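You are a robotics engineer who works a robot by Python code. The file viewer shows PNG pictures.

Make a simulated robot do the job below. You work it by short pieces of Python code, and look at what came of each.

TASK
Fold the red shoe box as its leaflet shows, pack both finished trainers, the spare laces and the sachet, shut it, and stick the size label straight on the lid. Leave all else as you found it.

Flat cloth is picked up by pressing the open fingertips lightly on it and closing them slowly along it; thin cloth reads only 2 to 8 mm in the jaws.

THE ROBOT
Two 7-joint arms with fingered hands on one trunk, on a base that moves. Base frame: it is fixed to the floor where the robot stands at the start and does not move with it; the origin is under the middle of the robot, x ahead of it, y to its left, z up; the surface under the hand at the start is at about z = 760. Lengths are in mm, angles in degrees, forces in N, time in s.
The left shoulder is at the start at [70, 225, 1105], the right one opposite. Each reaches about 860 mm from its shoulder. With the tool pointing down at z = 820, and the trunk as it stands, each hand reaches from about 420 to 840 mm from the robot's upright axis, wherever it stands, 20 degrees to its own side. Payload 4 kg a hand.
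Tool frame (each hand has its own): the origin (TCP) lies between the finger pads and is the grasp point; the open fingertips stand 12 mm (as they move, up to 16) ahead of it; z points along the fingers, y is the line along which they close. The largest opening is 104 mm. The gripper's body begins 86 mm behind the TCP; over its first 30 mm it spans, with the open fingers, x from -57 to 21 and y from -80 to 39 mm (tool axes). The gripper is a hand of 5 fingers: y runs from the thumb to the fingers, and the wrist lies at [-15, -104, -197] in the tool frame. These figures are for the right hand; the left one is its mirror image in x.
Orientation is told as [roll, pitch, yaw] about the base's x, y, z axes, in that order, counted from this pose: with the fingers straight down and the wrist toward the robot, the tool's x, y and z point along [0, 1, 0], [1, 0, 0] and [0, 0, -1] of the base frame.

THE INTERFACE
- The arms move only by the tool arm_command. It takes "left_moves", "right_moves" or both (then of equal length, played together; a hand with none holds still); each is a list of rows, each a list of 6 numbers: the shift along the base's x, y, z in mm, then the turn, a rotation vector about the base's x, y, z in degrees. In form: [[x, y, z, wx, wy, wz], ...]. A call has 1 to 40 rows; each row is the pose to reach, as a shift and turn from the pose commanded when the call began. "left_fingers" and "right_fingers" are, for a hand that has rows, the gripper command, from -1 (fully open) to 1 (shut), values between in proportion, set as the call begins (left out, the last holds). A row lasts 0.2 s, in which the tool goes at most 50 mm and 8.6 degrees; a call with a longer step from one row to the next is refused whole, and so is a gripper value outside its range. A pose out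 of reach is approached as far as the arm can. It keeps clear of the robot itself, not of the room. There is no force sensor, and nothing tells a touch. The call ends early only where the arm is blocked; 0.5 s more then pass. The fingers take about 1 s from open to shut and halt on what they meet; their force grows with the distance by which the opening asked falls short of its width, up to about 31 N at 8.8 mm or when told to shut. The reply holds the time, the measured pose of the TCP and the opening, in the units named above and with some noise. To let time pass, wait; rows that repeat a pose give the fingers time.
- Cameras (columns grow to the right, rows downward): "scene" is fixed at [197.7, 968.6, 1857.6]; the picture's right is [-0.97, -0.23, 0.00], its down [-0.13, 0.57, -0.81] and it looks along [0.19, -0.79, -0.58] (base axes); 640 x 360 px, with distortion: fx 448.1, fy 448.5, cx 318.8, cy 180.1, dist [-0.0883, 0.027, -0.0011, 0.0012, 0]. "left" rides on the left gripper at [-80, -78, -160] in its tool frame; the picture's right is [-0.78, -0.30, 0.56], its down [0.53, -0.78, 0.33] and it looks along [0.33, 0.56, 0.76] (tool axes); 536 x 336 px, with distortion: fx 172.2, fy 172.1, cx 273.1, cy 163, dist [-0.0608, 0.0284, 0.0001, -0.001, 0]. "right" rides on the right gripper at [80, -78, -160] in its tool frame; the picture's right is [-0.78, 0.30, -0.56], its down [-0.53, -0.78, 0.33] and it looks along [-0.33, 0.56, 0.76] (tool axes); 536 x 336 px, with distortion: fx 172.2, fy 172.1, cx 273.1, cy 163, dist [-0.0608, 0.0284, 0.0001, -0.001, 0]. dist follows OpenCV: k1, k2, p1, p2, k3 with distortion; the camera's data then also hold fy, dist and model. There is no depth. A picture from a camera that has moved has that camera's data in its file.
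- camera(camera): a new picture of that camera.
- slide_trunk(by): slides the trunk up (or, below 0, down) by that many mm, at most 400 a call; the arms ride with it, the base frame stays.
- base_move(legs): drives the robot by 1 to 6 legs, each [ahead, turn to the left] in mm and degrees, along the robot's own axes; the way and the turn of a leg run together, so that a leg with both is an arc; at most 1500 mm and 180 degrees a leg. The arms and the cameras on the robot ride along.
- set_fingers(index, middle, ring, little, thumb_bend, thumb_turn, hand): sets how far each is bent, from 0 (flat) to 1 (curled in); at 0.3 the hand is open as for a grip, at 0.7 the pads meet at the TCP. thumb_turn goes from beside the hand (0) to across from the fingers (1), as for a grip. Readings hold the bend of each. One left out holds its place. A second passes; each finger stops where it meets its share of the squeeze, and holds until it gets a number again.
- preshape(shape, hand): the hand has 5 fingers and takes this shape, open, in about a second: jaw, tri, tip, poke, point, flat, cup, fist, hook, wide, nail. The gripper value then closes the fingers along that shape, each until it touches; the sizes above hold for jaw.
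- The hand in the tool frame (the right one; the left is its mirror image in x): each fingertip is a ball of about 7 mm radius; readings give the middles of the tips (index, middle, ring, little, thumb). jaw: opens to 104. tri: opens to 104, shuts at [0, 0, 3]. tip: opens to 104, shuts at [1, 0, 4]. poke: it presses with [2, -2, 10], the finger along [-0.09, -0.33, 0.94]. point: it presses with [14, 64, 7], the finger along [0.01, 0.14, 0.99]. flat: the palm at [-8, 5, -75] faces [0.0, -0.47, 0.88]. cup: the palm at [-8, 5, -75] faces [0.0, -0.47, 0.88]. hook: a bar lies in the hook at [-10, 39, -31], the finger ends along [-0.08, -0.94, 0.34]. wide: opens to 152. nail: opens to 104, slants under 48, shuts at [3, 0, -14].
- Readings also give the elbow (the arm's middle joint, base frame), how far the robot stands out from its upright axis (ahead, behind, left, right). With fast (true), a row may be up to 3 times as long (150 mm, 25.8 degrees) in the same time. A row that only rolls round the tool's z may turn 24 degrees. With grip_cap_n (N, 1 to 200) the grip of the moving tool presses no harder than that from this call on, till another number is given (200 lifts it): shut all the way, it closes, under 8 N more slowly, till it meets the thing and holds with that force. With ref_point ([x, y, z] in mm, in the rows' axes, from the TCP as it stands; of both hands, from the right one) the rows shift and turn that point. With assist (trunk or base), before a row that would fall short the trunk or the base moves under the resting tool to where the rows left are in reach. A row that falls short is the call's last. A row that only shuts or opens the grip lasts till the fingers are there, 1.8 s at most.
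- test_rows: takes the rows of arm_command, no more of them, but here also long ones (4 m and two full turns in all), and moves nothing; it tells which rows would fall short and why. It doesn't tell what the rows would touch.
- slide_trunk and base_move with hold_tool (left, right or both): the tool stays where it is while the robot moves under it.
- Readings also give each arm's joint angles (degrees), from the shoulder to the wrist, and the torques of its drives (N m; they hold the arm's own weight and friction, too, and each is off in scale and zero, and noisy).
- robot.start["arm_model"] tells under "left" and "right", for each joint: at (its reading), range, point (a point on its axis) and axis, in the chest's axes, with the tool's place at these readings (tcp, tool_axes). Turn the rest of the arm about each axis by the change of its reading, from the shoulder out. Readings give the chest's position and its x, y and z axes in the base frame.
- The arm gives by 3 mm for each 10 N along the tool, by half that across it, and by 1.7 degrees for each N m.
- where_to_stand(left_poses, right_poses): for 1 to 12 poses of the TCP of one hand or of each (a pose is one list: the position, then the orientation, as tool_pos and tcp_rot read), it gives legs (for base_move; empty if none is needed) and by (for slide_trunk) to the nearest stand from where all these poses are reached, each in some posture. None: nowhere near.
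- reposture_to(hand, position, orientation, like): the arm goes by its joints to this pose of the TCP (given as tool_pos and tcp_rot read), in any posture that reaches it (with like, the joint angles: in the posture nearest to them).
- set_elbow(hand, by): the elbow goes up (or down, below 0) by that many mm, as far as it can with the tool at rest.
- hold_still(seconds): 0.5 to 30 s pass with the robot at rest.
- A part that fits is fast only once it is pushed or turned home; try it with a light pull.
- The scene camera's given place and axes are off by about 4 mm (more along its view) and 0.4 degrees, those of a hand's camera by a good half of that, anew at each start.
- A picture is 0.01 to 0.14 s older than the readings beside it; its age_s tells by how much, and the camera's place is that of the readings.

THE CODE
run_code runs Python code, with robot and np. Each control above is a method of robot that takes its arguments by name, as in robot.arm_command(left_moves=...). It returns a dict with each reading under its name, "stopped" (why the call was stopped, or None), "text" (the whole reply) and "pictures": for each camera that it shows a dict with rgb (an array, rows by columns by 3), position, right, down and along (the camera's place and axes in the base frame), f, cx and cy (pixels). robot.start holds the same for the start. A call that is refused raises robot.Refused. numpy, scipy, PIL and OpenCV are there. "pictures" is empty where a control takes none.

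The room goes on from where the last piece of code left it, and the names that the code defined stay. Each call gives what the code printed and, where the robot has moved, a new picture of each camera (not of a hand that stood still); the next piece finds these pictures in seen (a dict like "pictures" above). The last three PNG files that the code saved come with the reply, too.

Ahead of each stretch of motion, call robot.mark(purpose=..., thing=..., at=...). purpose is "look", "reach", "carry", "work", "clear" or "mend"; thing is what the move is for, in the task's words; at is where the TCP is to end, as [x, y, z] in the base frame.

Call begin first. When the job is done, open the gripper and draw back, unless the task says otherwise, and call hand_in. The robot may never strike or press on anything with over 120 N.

Request:
begin()

```text
The code runs in /workdir/runs/start0.
time_s: 0.0
left_tool_pos: [492.1, 53.7, 1026.5]
left_tcp_rot: [0.0, 0.0, 0.0]
left_gripper_width: 103.7
left_shape: jaw
left_bend: [0.3, 0.3, 0.3, 0.3, 0.3, 0.97]
left_fingertips: [[-6.1, 57.6, 4.1], [11.1, 59.1, 4.3], [27.9, 59.9, -0.6], [43.0, 57.0, -19.8], [0.9, -58.3, 1.8]]
left_joint angles: [80.9, 22.5, -56.7, 115.9, 53.8, -115.2, 72.2]
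left_joint torques: [14.84, -0.32, 5.93, -0.39, -0.55, 0.3, -0.05]
left_elbow: [377.5, 334.7, 1064.3]
right_tool_pos: [418.5, -287.7, 1048.0]
right_tcp_rot: [0.0, 0.0, 0.0]
right_gripper_width: 103.9
right_shape: jaw
right_bend: [0.3, 0.3, 0.3, 0.3, 0.3, 0.97]
right_fingertips: [[6.1, 58.8, 2.6], [-10.4, 58.9, 4.4], [-28.0, 58.9, -1.1], [-43.2, 56.7, -19.1], [-0.3, -58.2, 2.2]]
right_joint angles: [57.0, 58.5, -15.4, 133.2, 72.2, -114.9, 49.1]
right_joint torques: [9.69, 4.41, 6.75, -0.8, -0.48, 0.55, -0.02]
right_elbow: [229.4, -504.0, 1023.2]
trunk travel left (down, up): [-600.0, 340.0]
robot x, y, heading: [-0.5, -7.1, 0.2]
stands out: [569.0, 270.0, 409.0, 585.0]
chest position: [0.2, 0.5, 1105.2]
chest axes: [[1.0, 0.0, -0.0002], [0.0, 1.0, 0.0001], [0.0002, -0.0001, 1.0]]
at 0 s; pictures: scene, right, left
```

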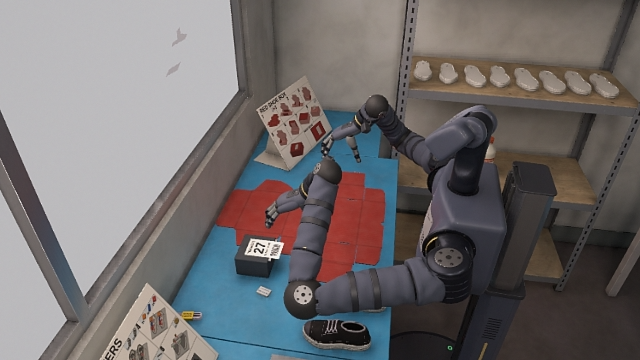

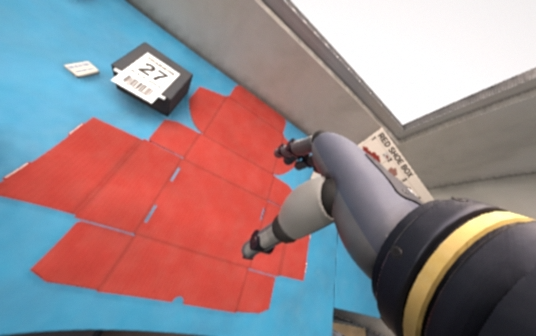

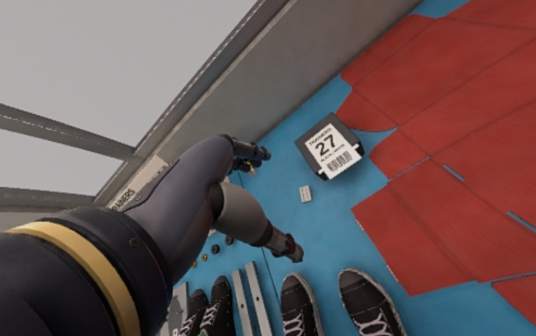

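```python
import numpy as np, cv2, json
from PIL import Image
print(robot.start.keys())
P=robot.start['pictures']
for k,v in P.items():
    print(k,{a:(b if a!='rgb' else b.shape) for a,b in v.items()})
print(json.dumps(robot.start['arm_model'],default=str)[:4000])
def save(img,name,box=None,s=3):
    if box is not None:
        x0,y0,x1,y1=box; img=img[y0:y1,x0:x1]
    im=cv2.resize(img,None,fx=s,fy=s,interpolation=cv2.INTER_CUBIC)
    Image.fromarray(im).save(name)
save(P['scene']['rgb'],'a.png',(230,60,350,180),9)
save(P['scene']['rgb'],'b.png',(90,150,420,360),4)
save(P['left']['rgb'],'c.png',None,3)
```

```text
dict_keys(['stopped', 'text', 'time_s', 'left_tool_pos', 'left_tcp_rot', 'left_gripper_width', 'left_shape', 'left_bend', 'left_fingertips', 'left_joint angles', 'left_joint torques', 'left_elbow', 'right_tool_pos', 'right_tcp_rot', 'right_gripper_width', 'right_shape', 'right_bend', 'right_fingertips', 'right_joint angles', 'right_joint torques', 'right_elbow', 'trunk travel left (down, up)', 'robot x, y, heading', 'stands out', 'chest position', 'chest axes', 'pictures', 'arm_model'])
scene {'position': array([ 197.7,  968.6, 1857.6]), 'right': array([-0.9732, -0.2298,  0.    ]), 'down': array([-0.1338,  0.5666, -0.8131]), 'along': array([ 0.1868, -0.7913, -0.5822]), 'f': 448.1, 'cx': 318.8, 'cy': 180.1, 'fy': 448.5, 'dist': array([-0.0883,  0.027 , -0.0011,  0.0012,  0.    ]), 'model': 'radial', 'age_s': 0.113, 'rgb': (360, 640, 3)}
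right {'position': array([ 341.5, -205. , 1208. ]), 'right': array([ 0.297 , -0.7765,  0.5557]), 'down': array([-0.777 , -0.5348, -0.332 ]), 'along': array([ 0.5549, -0.3332, -0.7622]), 'f': 172.2, 'cx': 273.1, 'cy': 163.0, 'fy': 172.1, 'dist': array([-0.0608,  0.0284,  0.0001, -0.001 ,  0.    ]), 'model': 'radial', 'age_s': 0.029, 'rgb': (336, 536, 3)}
left {'position': array([ 414.3,  -25. , 1187.4]), 'right': array([-0.2955, -0.7773, -0.5555]), 'down': array([-0.7773,  0.5336, -0.3331]), 'along': array([ 0.5553,  0.3334, -0.7619]), 'f': 172.2, 'cx': 273.1, 'cy': 163.0, 'fy': 172.1, 'dist': array([-0.0608,  0.0284,  0.0001, -0.001 ,  0.    ]), 'model': 'radial', 'age_s': 0.052, 'rgb': (336, 536, 3)}
{"left": {"at": [80.86, 22.53, -56.68, 115.86, 53.84, -115.17, 72.19], "range": [[-66.0, 170.0], [-23.0, 147.0], [-147.0, 147.0], [2.0, 144.0], [-164.0, 164.0], [-115.0, 115.0], [-172.0, 172.0]], "point": [[69.8, 155.1, 0.1], [69.8, 225.1, 0.1], [160.1, 263.0, -14.5], [378.8, 336.1, -38.5], [395.3, 250.8, 13.4], [388.0, 69.2, 120.1], [421.1, 69.2, 76.2]], "axis": [[0.0, -1.0, 0.0001], [0.1587, 0.0001, 0.9873], [-0.912, -0.3832, 0.1467], [0.0752, -0.5075, -0.8584], [0.0348, 0.8616, -0.5063], [-0.7603, -0.306, -0.573], [-0.6019, 0.0, 0.7986]], "slides": [false, false, false, false, false, false, false], "tcp": [492.4, 54.2, -77.1], "tool_axes": [[0.0, 1.0, -0.0001], [1.0, 0.0, 0.0001], [0.0001, -0.0001, -1.0]]}, "right": {"at": [57.04, 58.53, -15.41, 133.24, 72.23, -114.94, 49.11], "range": [[-66.0, 170.0], [-23.0, 147.0], [-147.0, 147.0], [2.0, 144.0], [-164.0, 164.0], [-115.0, 115.0], [-172.0, 172.0]], "point": [[69.8, -154.9, 0.1], [69.8, -224.9, 0.1], [113.2, -309.3, -28.0], [228.7, -503.6, -79.9], [266.7, -446.1, -5.8], [313.2, -301.6, 140.5], [346.3, -301.6, 96.6]], "axis":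 [[0.0, -1.0, 0.0001], [-0.5439, -0.0001, -0.8392], [0.4381, -0.8529, -0.2839], [-0.5454, -0.5033, 0.6702], [0.2203, 0.6854, 0.694], [0.6036, -0.6547, 0.455], [0.6019, 0.0, -0.7986]], "slides": [false, false, false, false, false, false, false], "tcp": [417.6, -286.6, -56.7], "tool_axes": [[0.0001, 1.0, 0.0], [1.0, -0.0001, 0.0001], [0.0001, 0.0, -1.0]]}}
at 0 s; pictures: a.png, b.png, c.png
```

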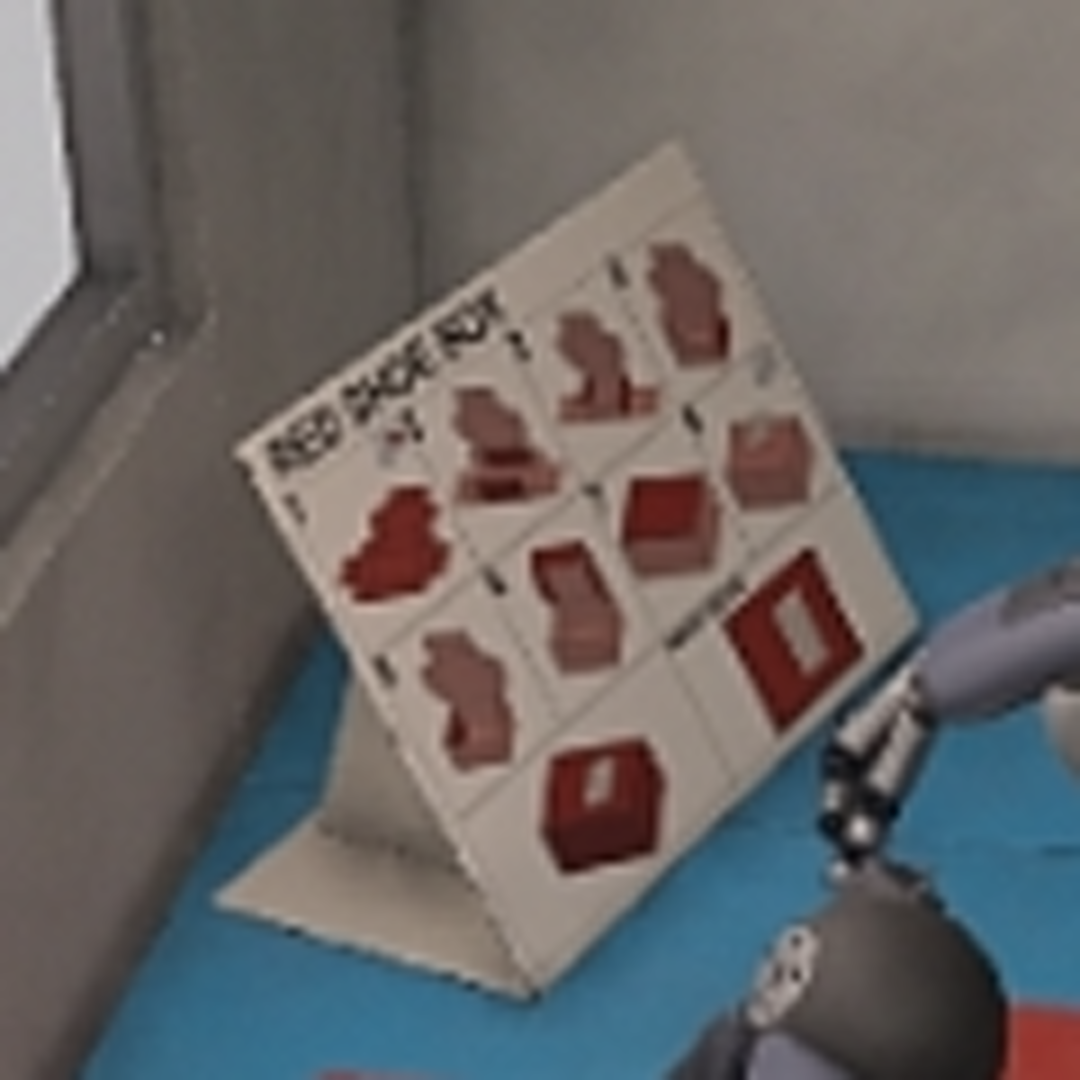

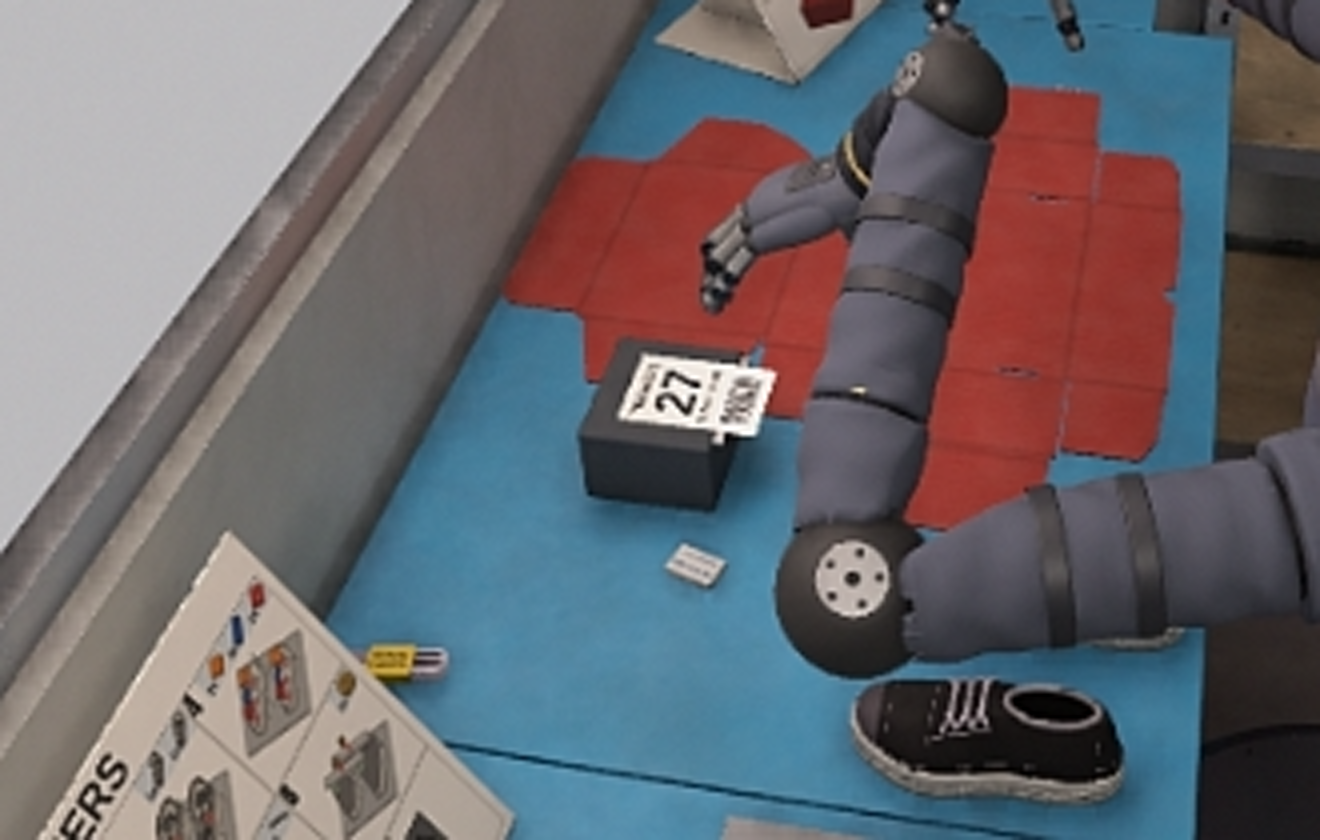

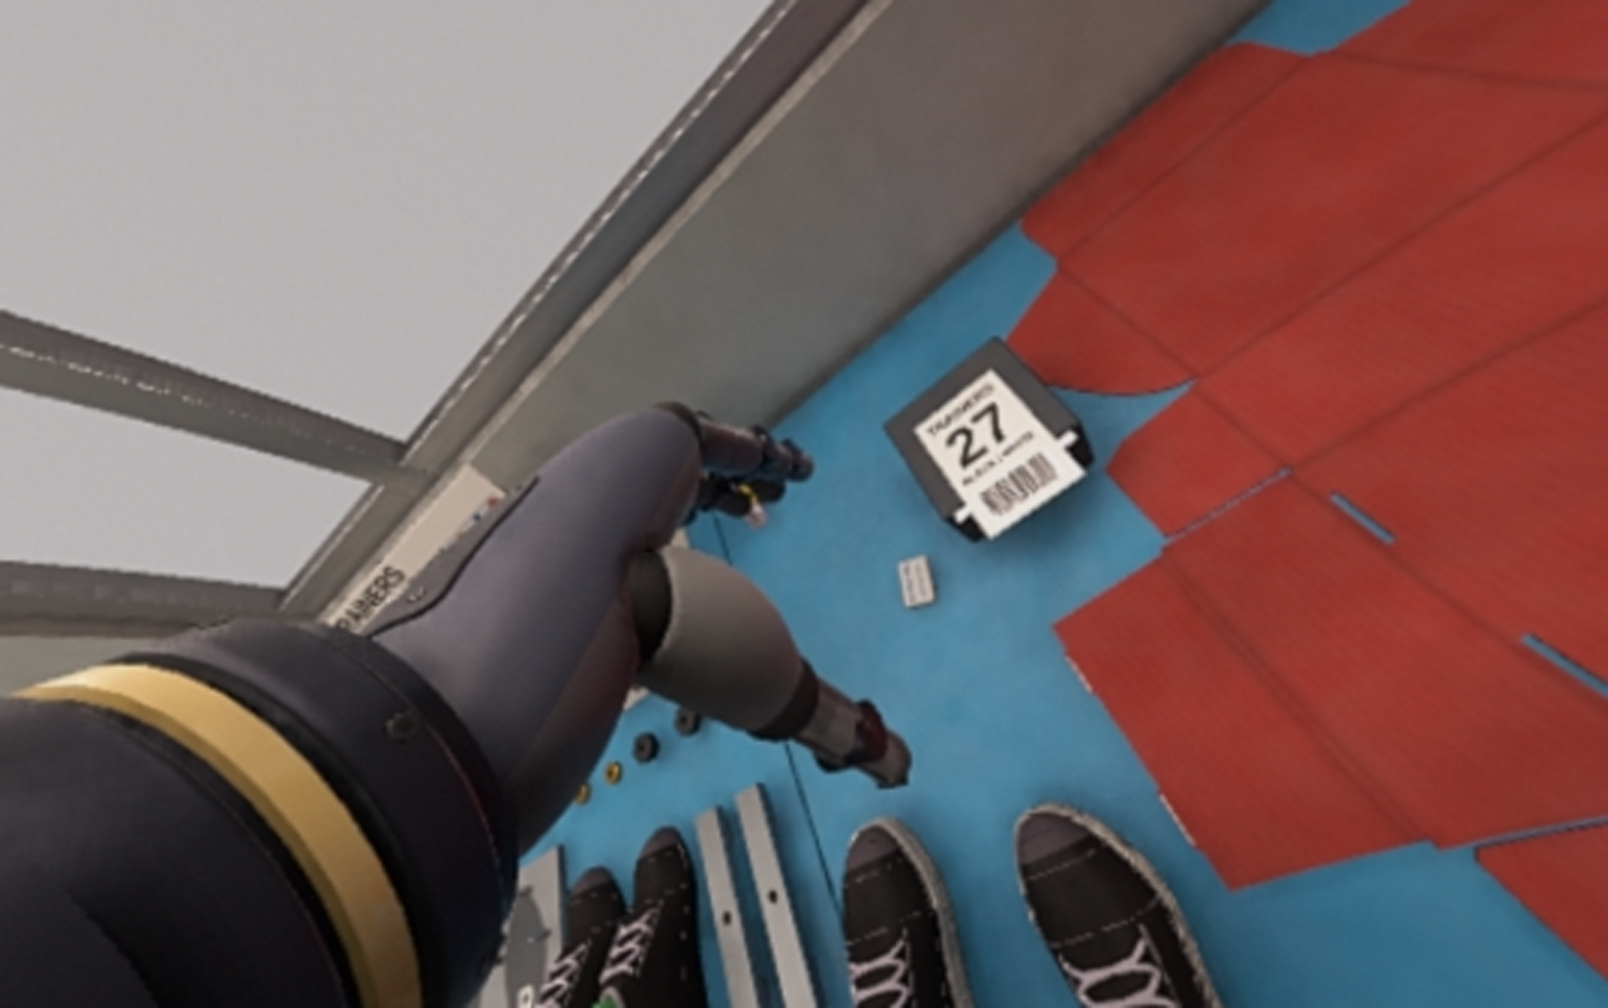

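```python
from scipy.spatial.transform import Rotation as Rot
def camR(c): return np.array([c['right'],c['down'],c['along']],float)
def Kof(c): return np.array([[c['f'],0,c['cx']],[0,c.get('fy',c['f']),c['cy']],[0,0,1.]])
def proj(c,Pw):
    Pw=np.asarray(Pw,float); sh=Pw.shape
    q=(Pw.reshape(-1,3)-c['position'])@camR(c).T
    z=q[:,2]; x=q[:,0]/np.where(z>1,z,np.nan); y=q[:,1]/np.where(z>1,z,np.nan)
    k1,k2,p1,p2,k3=c['dist']; r2=x*x+y*y
    f=1+k1*r2+k2*r2*r2+k3*r2**3
    xd=x*f+2*p1*x*y+p2*(r2+2*x*x); yd=y*f+p1*(r2+2*y*y)+2*p2*x*y
    return np.stack([c['f']*xd+c['cx'],c['fy']*yd+c['cy']],-1).reshape(sh[:-1]+(2,))
def ray(c,u,v):
    p=cv2.undistortPointsIter(np.array([[[u,v]]],float),Kof(c),np.array(c['dist'],float),None,None,(cv2.TERM_CRITERIA_COUNT|cv2.TERM_CRITERIA_EPS,100,1e-9))[0,0]
    d=camR(c).T@np.array([p[0],p[1],1]); return d/np.linalg.norm(d)
def onz(c,u,v,z=760):
    d=ray(c,u,v); t=(z-c['position'][2])/d[2]; return c['position']+t*d
def onplane(c,u,v,p0,n):
    d=ray(c,u,v); n=np.array(n,float); t=(np.array(p0)-c['position'])@n/(d@n); return c['position']+t*d
def tri(obs):
    A=np.zeros((3,3));b=np.zeros(3);L=[]
    for c,u,v in obs:
        d=ray(c,u,v);M=np.eye(3)-np.outer(d,d);A+=M;b+=M@c['position'];L.append((M,c['position']))
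    p=np.linalg.solve(A,b); return p,[round(float(np.linalg.norm(M@(p-o))),1) for M,o in L]
def top(c,xr,yr,z=760,s=2,grid=50,name=None):
    # picture: up = +x, left = +y
    xs=np.arange(xr[1],xr[0],-1/s); ys=np.arange(yr[1],yr[0],-1/s)
    X,Y=np.meshgrid(xs,ys,indexing='ij')
    uv=proj(c,np.stack([X,Y,np.full_like(X,z)],-1)); uv=np.nan_to_num(uv,nan=-10).astype(np.float32)
    im=cv2.remap(c['rgb'],uv[...,0],uv[...,1],cv2.INTER_CUBIC)
    im=np.ascontiguousarray(im)
    if grid:
        ov=im.copy()
        for x in range(int(np.ceil(xr[0]/grid))*grid,int(xr[1]),grid):
            r=int(round((xr[1]-x)*s)); cv2.line(ov,(0,r),(im.shape[1],r),(255,255,0),1); cv2.putText(im,str(x),(2,r-2),0,0.45,(255,255,255),1);cv2.putText(ov,str(x),(2,r-2),0,0.45,(255,255,255),1)
        for y in range(int(np.ceil(yr[0]/grid))*grid,int(yr[1]),grid):
            q=int(round((yr[1]-y)*s)); cv2.line(ov,(q,0),(q,im.shape[0]),(255,255,0),1); cv2.putText(im,str(y),(q+2,12),0,0.45,(255,255,255),1);cv2.putText(ov,str(y),(q+2,12),0,0.45,(255,255,255),1)
        im=cv2.addWeighted(im,0.7,ov,0.3,0)
    if name: Image.fromarray(im).save(name)
    return im
P0=P
top(P['scene'],(150,900),(-650,650),s=1.2,name='a.png')
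top(P['right'],(150,900),(-500,400),s=1.5,name='b.png')
top(P['left'],(150,900),(-300,650),s=1.5,name='c.png');
```

```text
at 0 s; pictures: a.png, b.png, c.png
```

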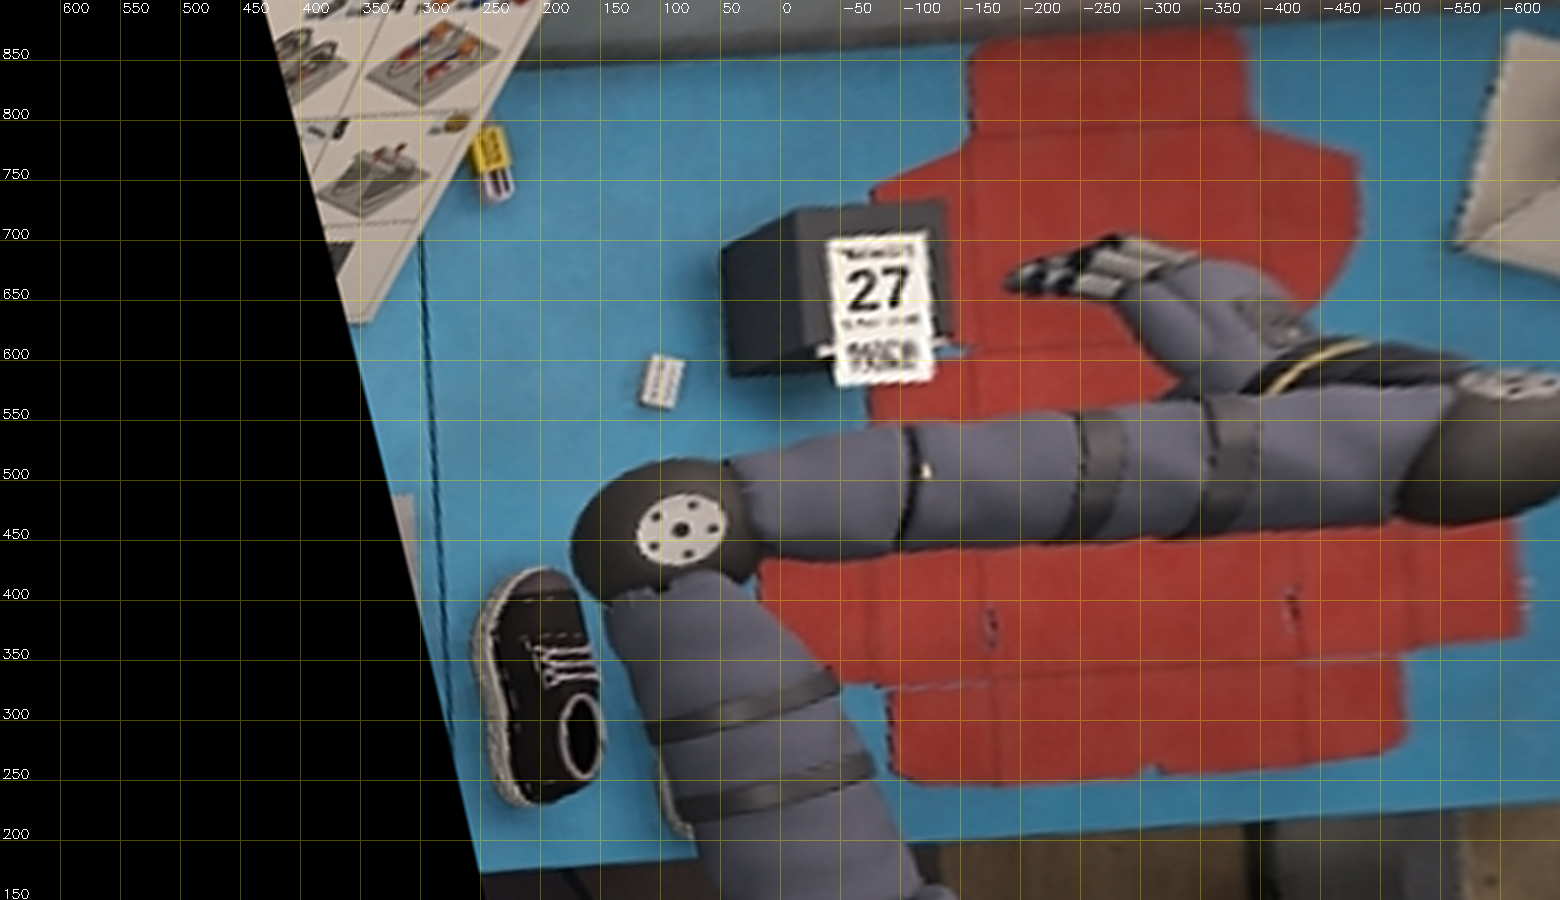

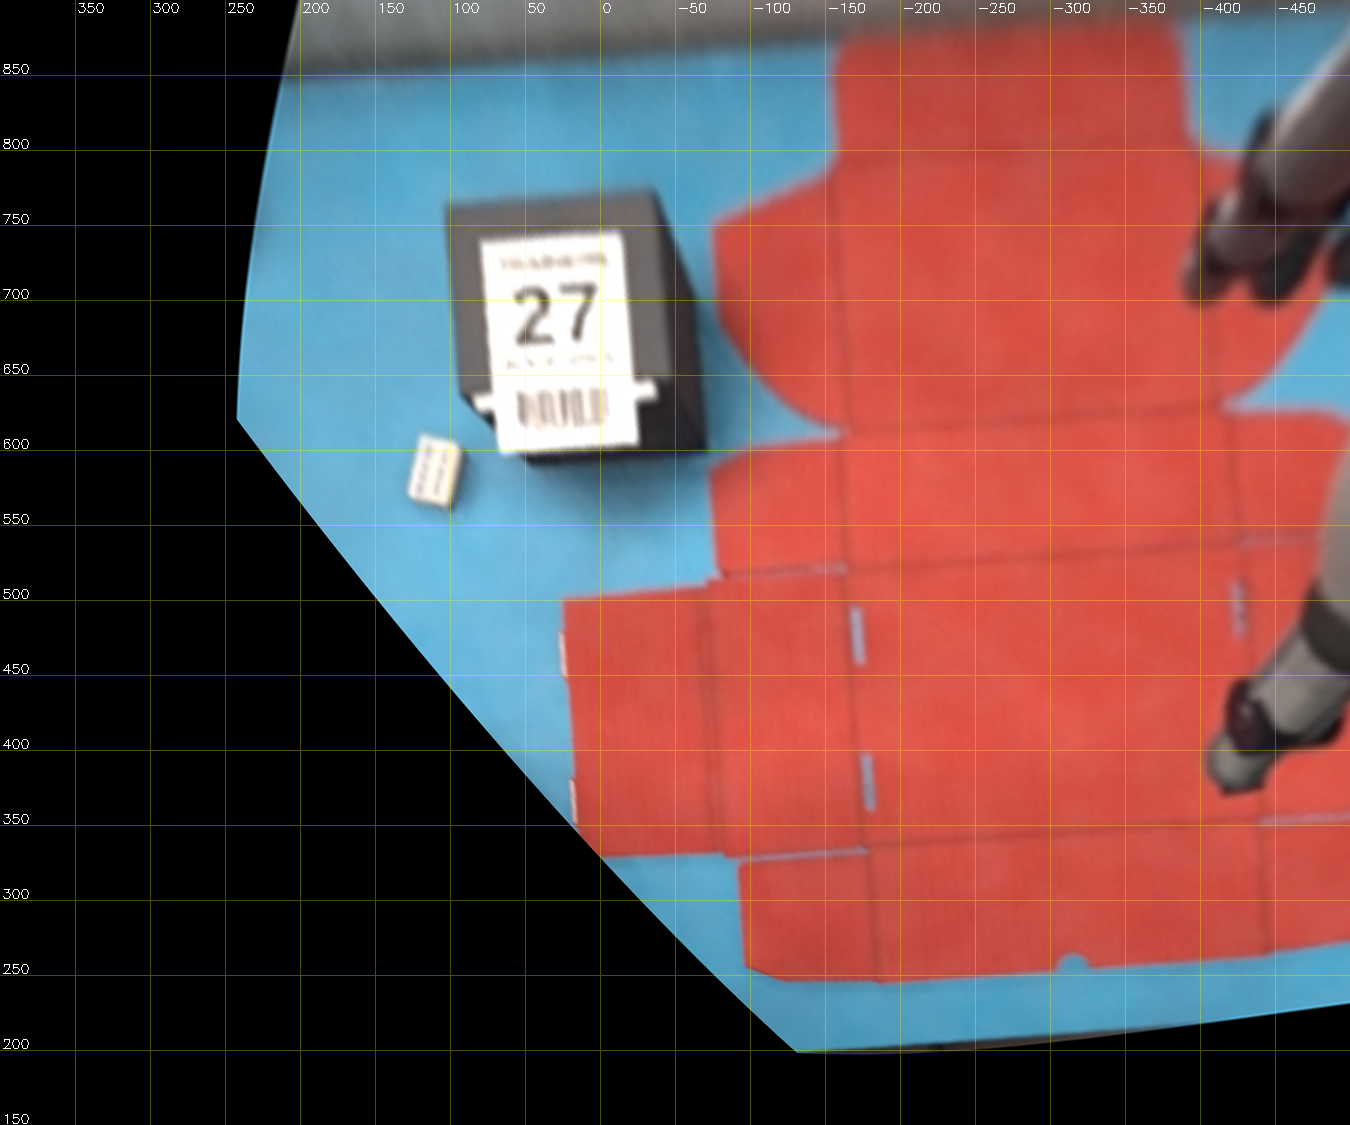

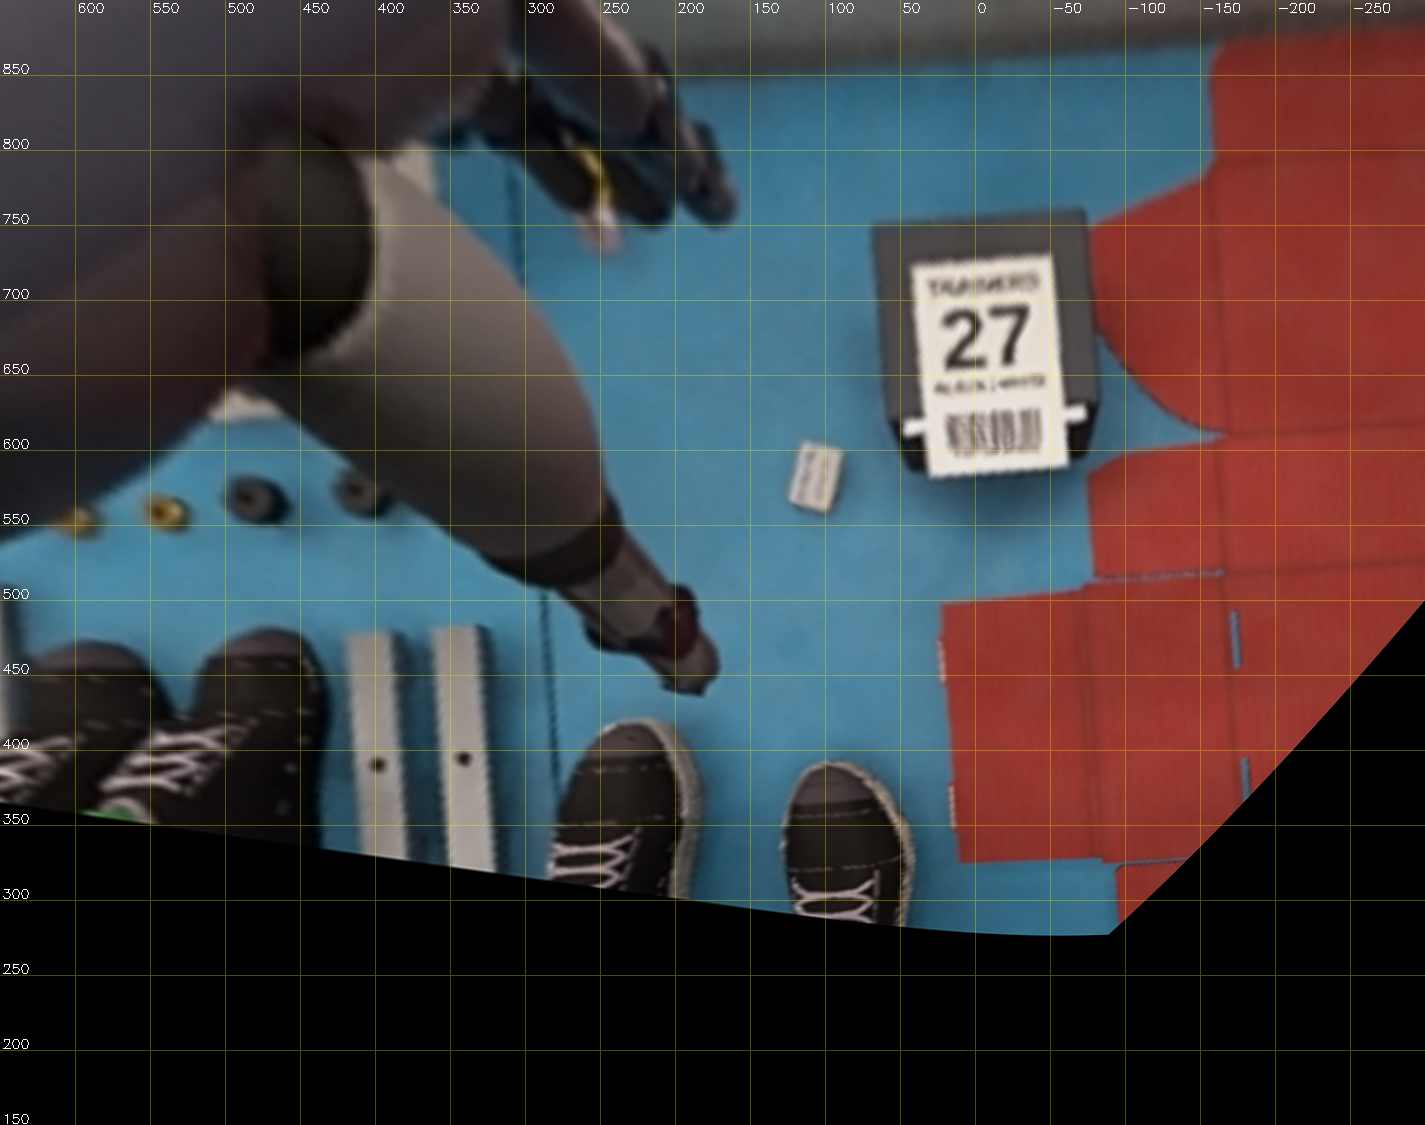

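```python
def shot(cam,n=1):
    cs=[robot.camera(camera=cam)['pictures'][cam] for i in range(n)]
    c=dict(cs[-1]); 
    if n>1: c['rgb']=np.clip(np.mean([x['rgb'].astype(float) for x in cs],0)+0.5,0,255).astype(np.uint8)
    return c
S=shot('scene',8)
bl=onz(S,289.4,170.5);br=onz(S,332,129.4);print(bl,br,np.linalg.norm(bl-br))
e=(br-bl)/np.linalg.norm(br-bl)
tl=onplane(S,256.3,110,bl,e);tr=onplane(S,305.3,75.6,br,e);print(tl,tr,np.linalg.norm(tl-bl),np.linalg.norm(tr-br))
def rect(c,o,ex,ey,w,h,s,name=None):
    U,V=np.meshgrid(np.arange(0,w,1/s),np.arange(0,h,1/s))
    Pw=o+U[...,None]*ex+V[...,None]*ey
    uv=np.nan_to_num(proj(c,Pw),nan=-10).astype(np.float32)
    im=cv2.remap(c['rgb'],uv[...,0],uv[...,1],cv2.INTER_LANCZOS4)
    if name: Image.fromarray(im).save(name)
    return im
ey=(bl-tl)/np.linalg.norm(bl-tl)
rect(S,tl-10*e-10*ey,e,ey,np.linalg.norm(bl-br)+20,np.linalg.norm(tl-bl)+20,3.5,'a.png')
save(S['rgb'],'b.png',None,2.5)
for uv in [(395,157),(398,275),(547,316),(450,334),(400,335),(391,359)]: print(uv,onz(S,*uv,z=0),onz(S,*uv,z=760))
R0=shot('right',6);L0=shot('left',6)
save(R0['rgb'],'c.png',None,3)
```

```text
[ 690.45467087 -563.44887985  760.        ] [ 585.62955426 -961.81217726  760.        ] 411.92429133891085
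[ 834.80030304 -601.43191649 1015.79825497] [ 729.23683052 -999.6009233  1016.21398225] 296.16063182793266 296.1361913390871
(395, 157) [ 2.93535440e+02 -1.98732197e+03 -2.27373675e-13] [ 254.32628091 -777.96543557  760.        ]
(398, 275) [ 161.33442151 -780.68613371    0.        ] [176.21267283 -65.00059235 760.        ]
(547, 316) [-612.54330507 -663.59070038    0.        ] [-281.04841281    4.18757928  760.        ]
(450, 334) [-123.32131712 -450.18700946    0.        ] [  8.01815371 130.28140526 760.        ]
(400, 335) [ 114.9058392  -391.93816261    0.        ] [148.7794192  164.69889789 760.        ]
(391, 359) [ 143.35264892 -251.28881573    0.        ] [165.58778394 247.804369   760.        ]
at 0 s; pictures: a.png, b.png, c.png
```

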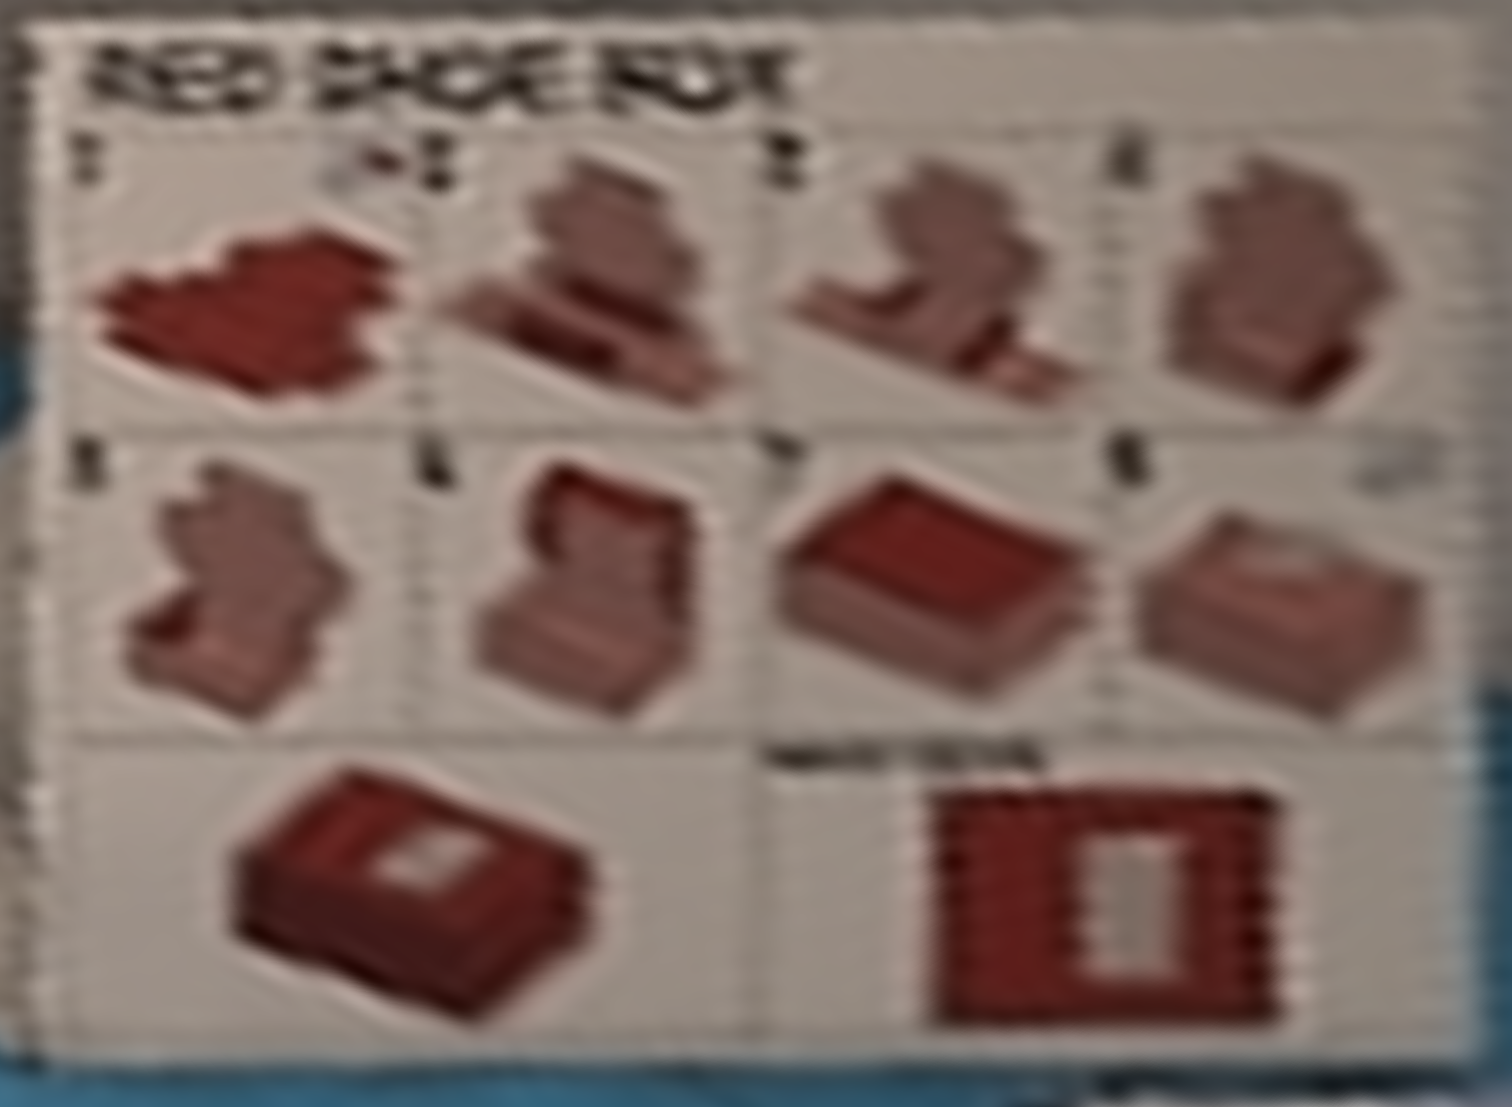

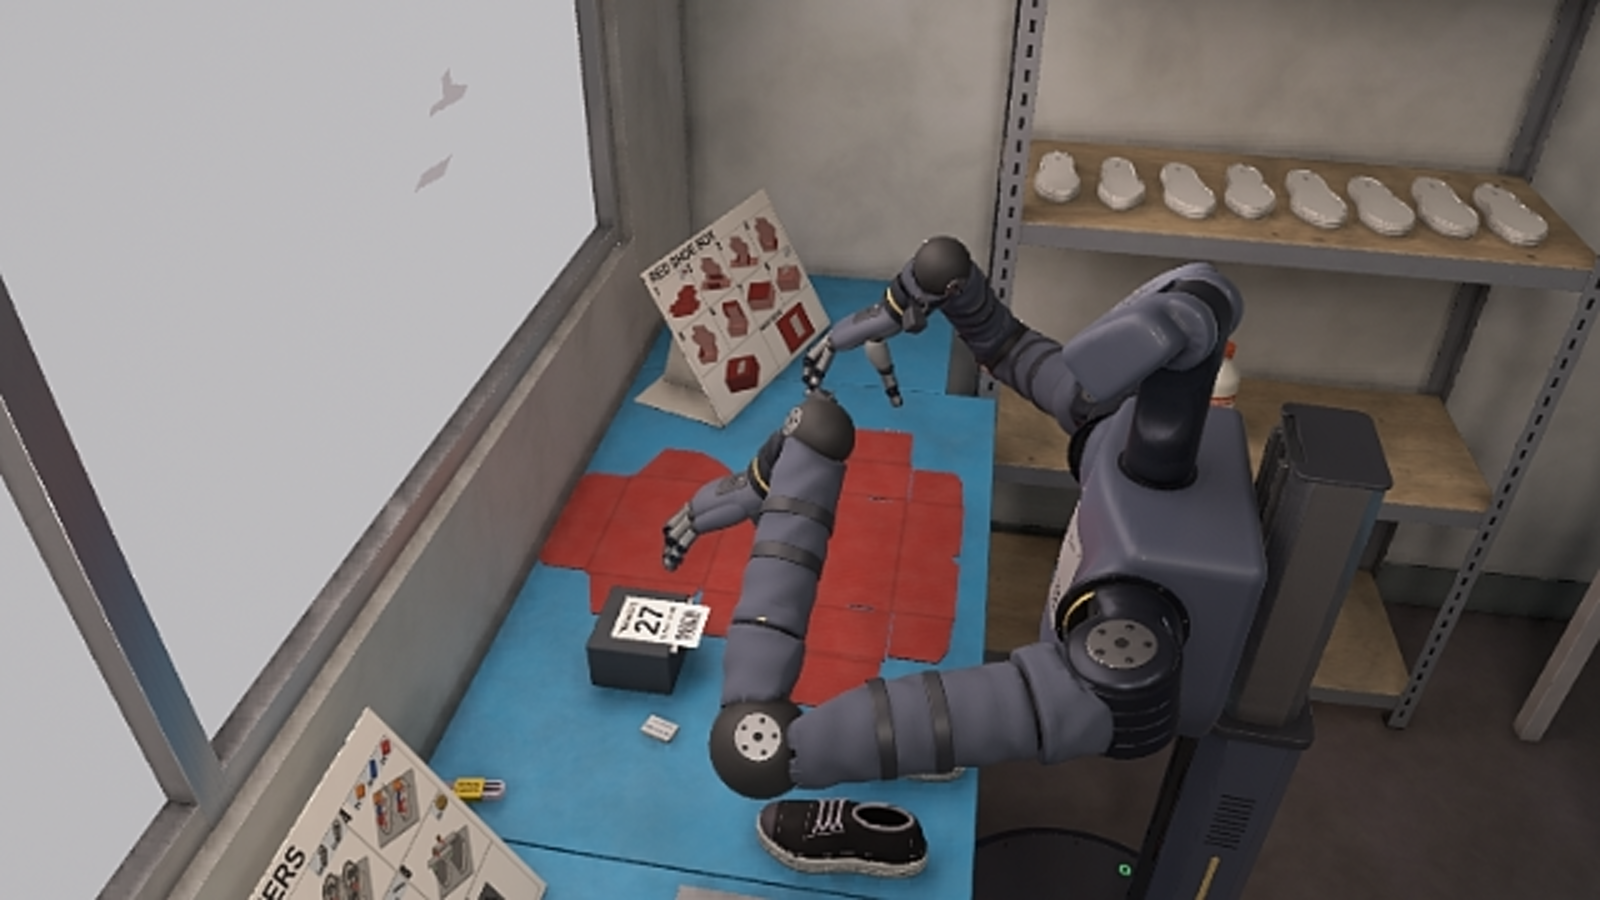

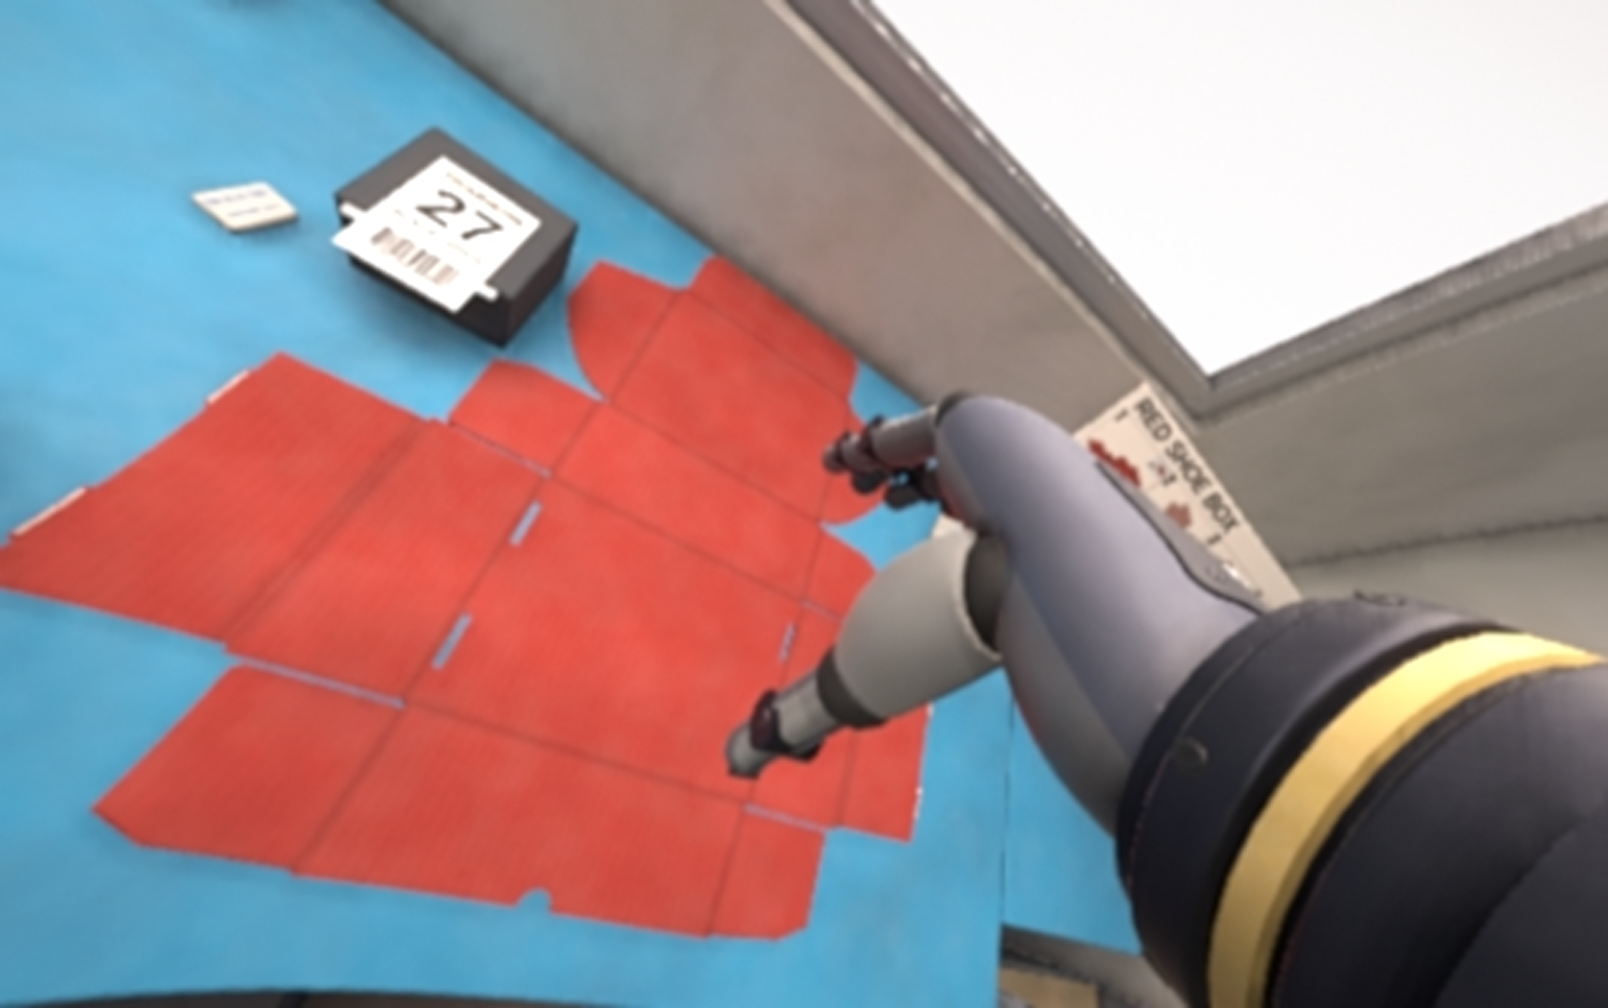

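```python
AM=robot.start['arm_model']
R0T=np.array([[0,1,0],[1,0,0],[0,0,-1.]]).T  # columns = tool axes
def rpy2R(r): return Rot.from_euler('xyz',r,degrees=True).as_matrix()@R0T
def R2rpy(R): return Rot.from_matrix(R@R0T.T).as_euler('xyz',degrees=True)
def rv(v): return Rot.from_rotvec(np.radians(np.array(v,float))).as_matrix()
def Rz(a): return rv([0,0,a])
def _rod(a,t):
    K=np.array([[0,-a[2],a[1]],[a[2],0,-a[0]],[-a[1],a[0],0]]); return np.eye(3)+np.sin(t)*K+(1-np.cos(t))*K@K
MM={h:dict(at=np.array(AM[h]['at']),pt=np.array(AM[h]['point']),ax=np.array(AM[h]['axis'])/np.linalg.norm(AM[h]['axis'],axis=1)[:,None],rg=np.array(AM[h]['range']),tcp=np.array(AM[h]['tcp']),R=np.array(AM[h]['tool_axes']).T) for h in('left','right')}
def fk(h,q):
    m=MM[h];R=np.eye(3);t=np.zeros(3);pts=[];axs=[]
    for i in range(7):
        pts.append(R@m['pt'][i]+t);axs.append(R@m['ax'][i])
        Ri=_rod(m['ax'][i],np.radians(q[i]-m['at'][i]))
        t=t+R@(m['pt'][i]-Ri@m['pt'][i]);R=R@Ri
    return R@m['tcp']+t,R@m['R'],np.array(pts),np.array(axs)
def ik(h,p,R,q0,it=60,margin=2,qpref=None):
    m=MM[h];q=np.array(q0,float);lo=m['rg'][:,0]+margin;hi=m['rg'][:,1]-margin
    q=np.clip(q,lo,hi)
    for k in range(it):
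        pp,RR,pts,axs=fk(h,q)
        e=np.r_[p-pp,200*Rot.from_matrix(R@RR.T).as_rotvec()]
        if np.linalg.norm(e)<0.3 and k>3: break
        J=np.r_[np.cross(axs,pp-pts).T,200*axs.T]
        act=np.ones(7)
        for _ in range(3):
            Ja=J*act
            dq=np.degrees(Ja.T@np.linalg.solve(Ja@Ja.T+100*np.eye(6),e))
            bad=((q<=lo+1e-6)&(dq<0))|((q>=hi-1e-6)&(dq>0))
            if not bad.any(): break
            act[bad]=0
        s=min(1,15/max(1e-9,np.abs(dq).max()));q=np.clip(q+s*dq,lo,hi)
    pp,RR,pts,axs=fk(h,q)
    return q,np.linalg.norm(p-pp),np.degrees(np.linalg.norm(Rot.from_matrix(R@RR.T).as_rotvec())),pts
for h in MM:
    p,R,pts,axs=fk(h,MM[h]['at']);print(h,np.linalg.norm(pts[3]-pts[1]),np.linalg.norm(pts[5]-pts[3]),R.T@(pts[5]-p),R.T@axs[6])
print('shelf foot',onz(S,559,290,0),'table corner',onz(S,398,159.5,760))
top(R0,(220,640),(-640,60),z=762,s=2.2,name='a.png')
top(S,(200,900),(-800,-200),z=762,s=2,name='b.png')
top(L0,(280,900),(-320,150),z=762,s=2.2,name='c.png');
```

```text
left 330.59334536557145 310.60297809261266 [  14.98028 -104.38028 -197.21194] [-7.98581805e-05 -6.01806428e-01 -7.98641993e-01]
right 330.6401367045447 310.67734066069255 [ -15.01044 -104.37878 -197.21044] [6.01886286e-05 6.01806428e-01 7.98641993e-01]
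shelf foot [-706.34071248 -859.10566712    0.        ] table corner [ 239.14495642 -760.16181268  760.        ]
at 0 s; pictures: a.png, b.png, c.png
```

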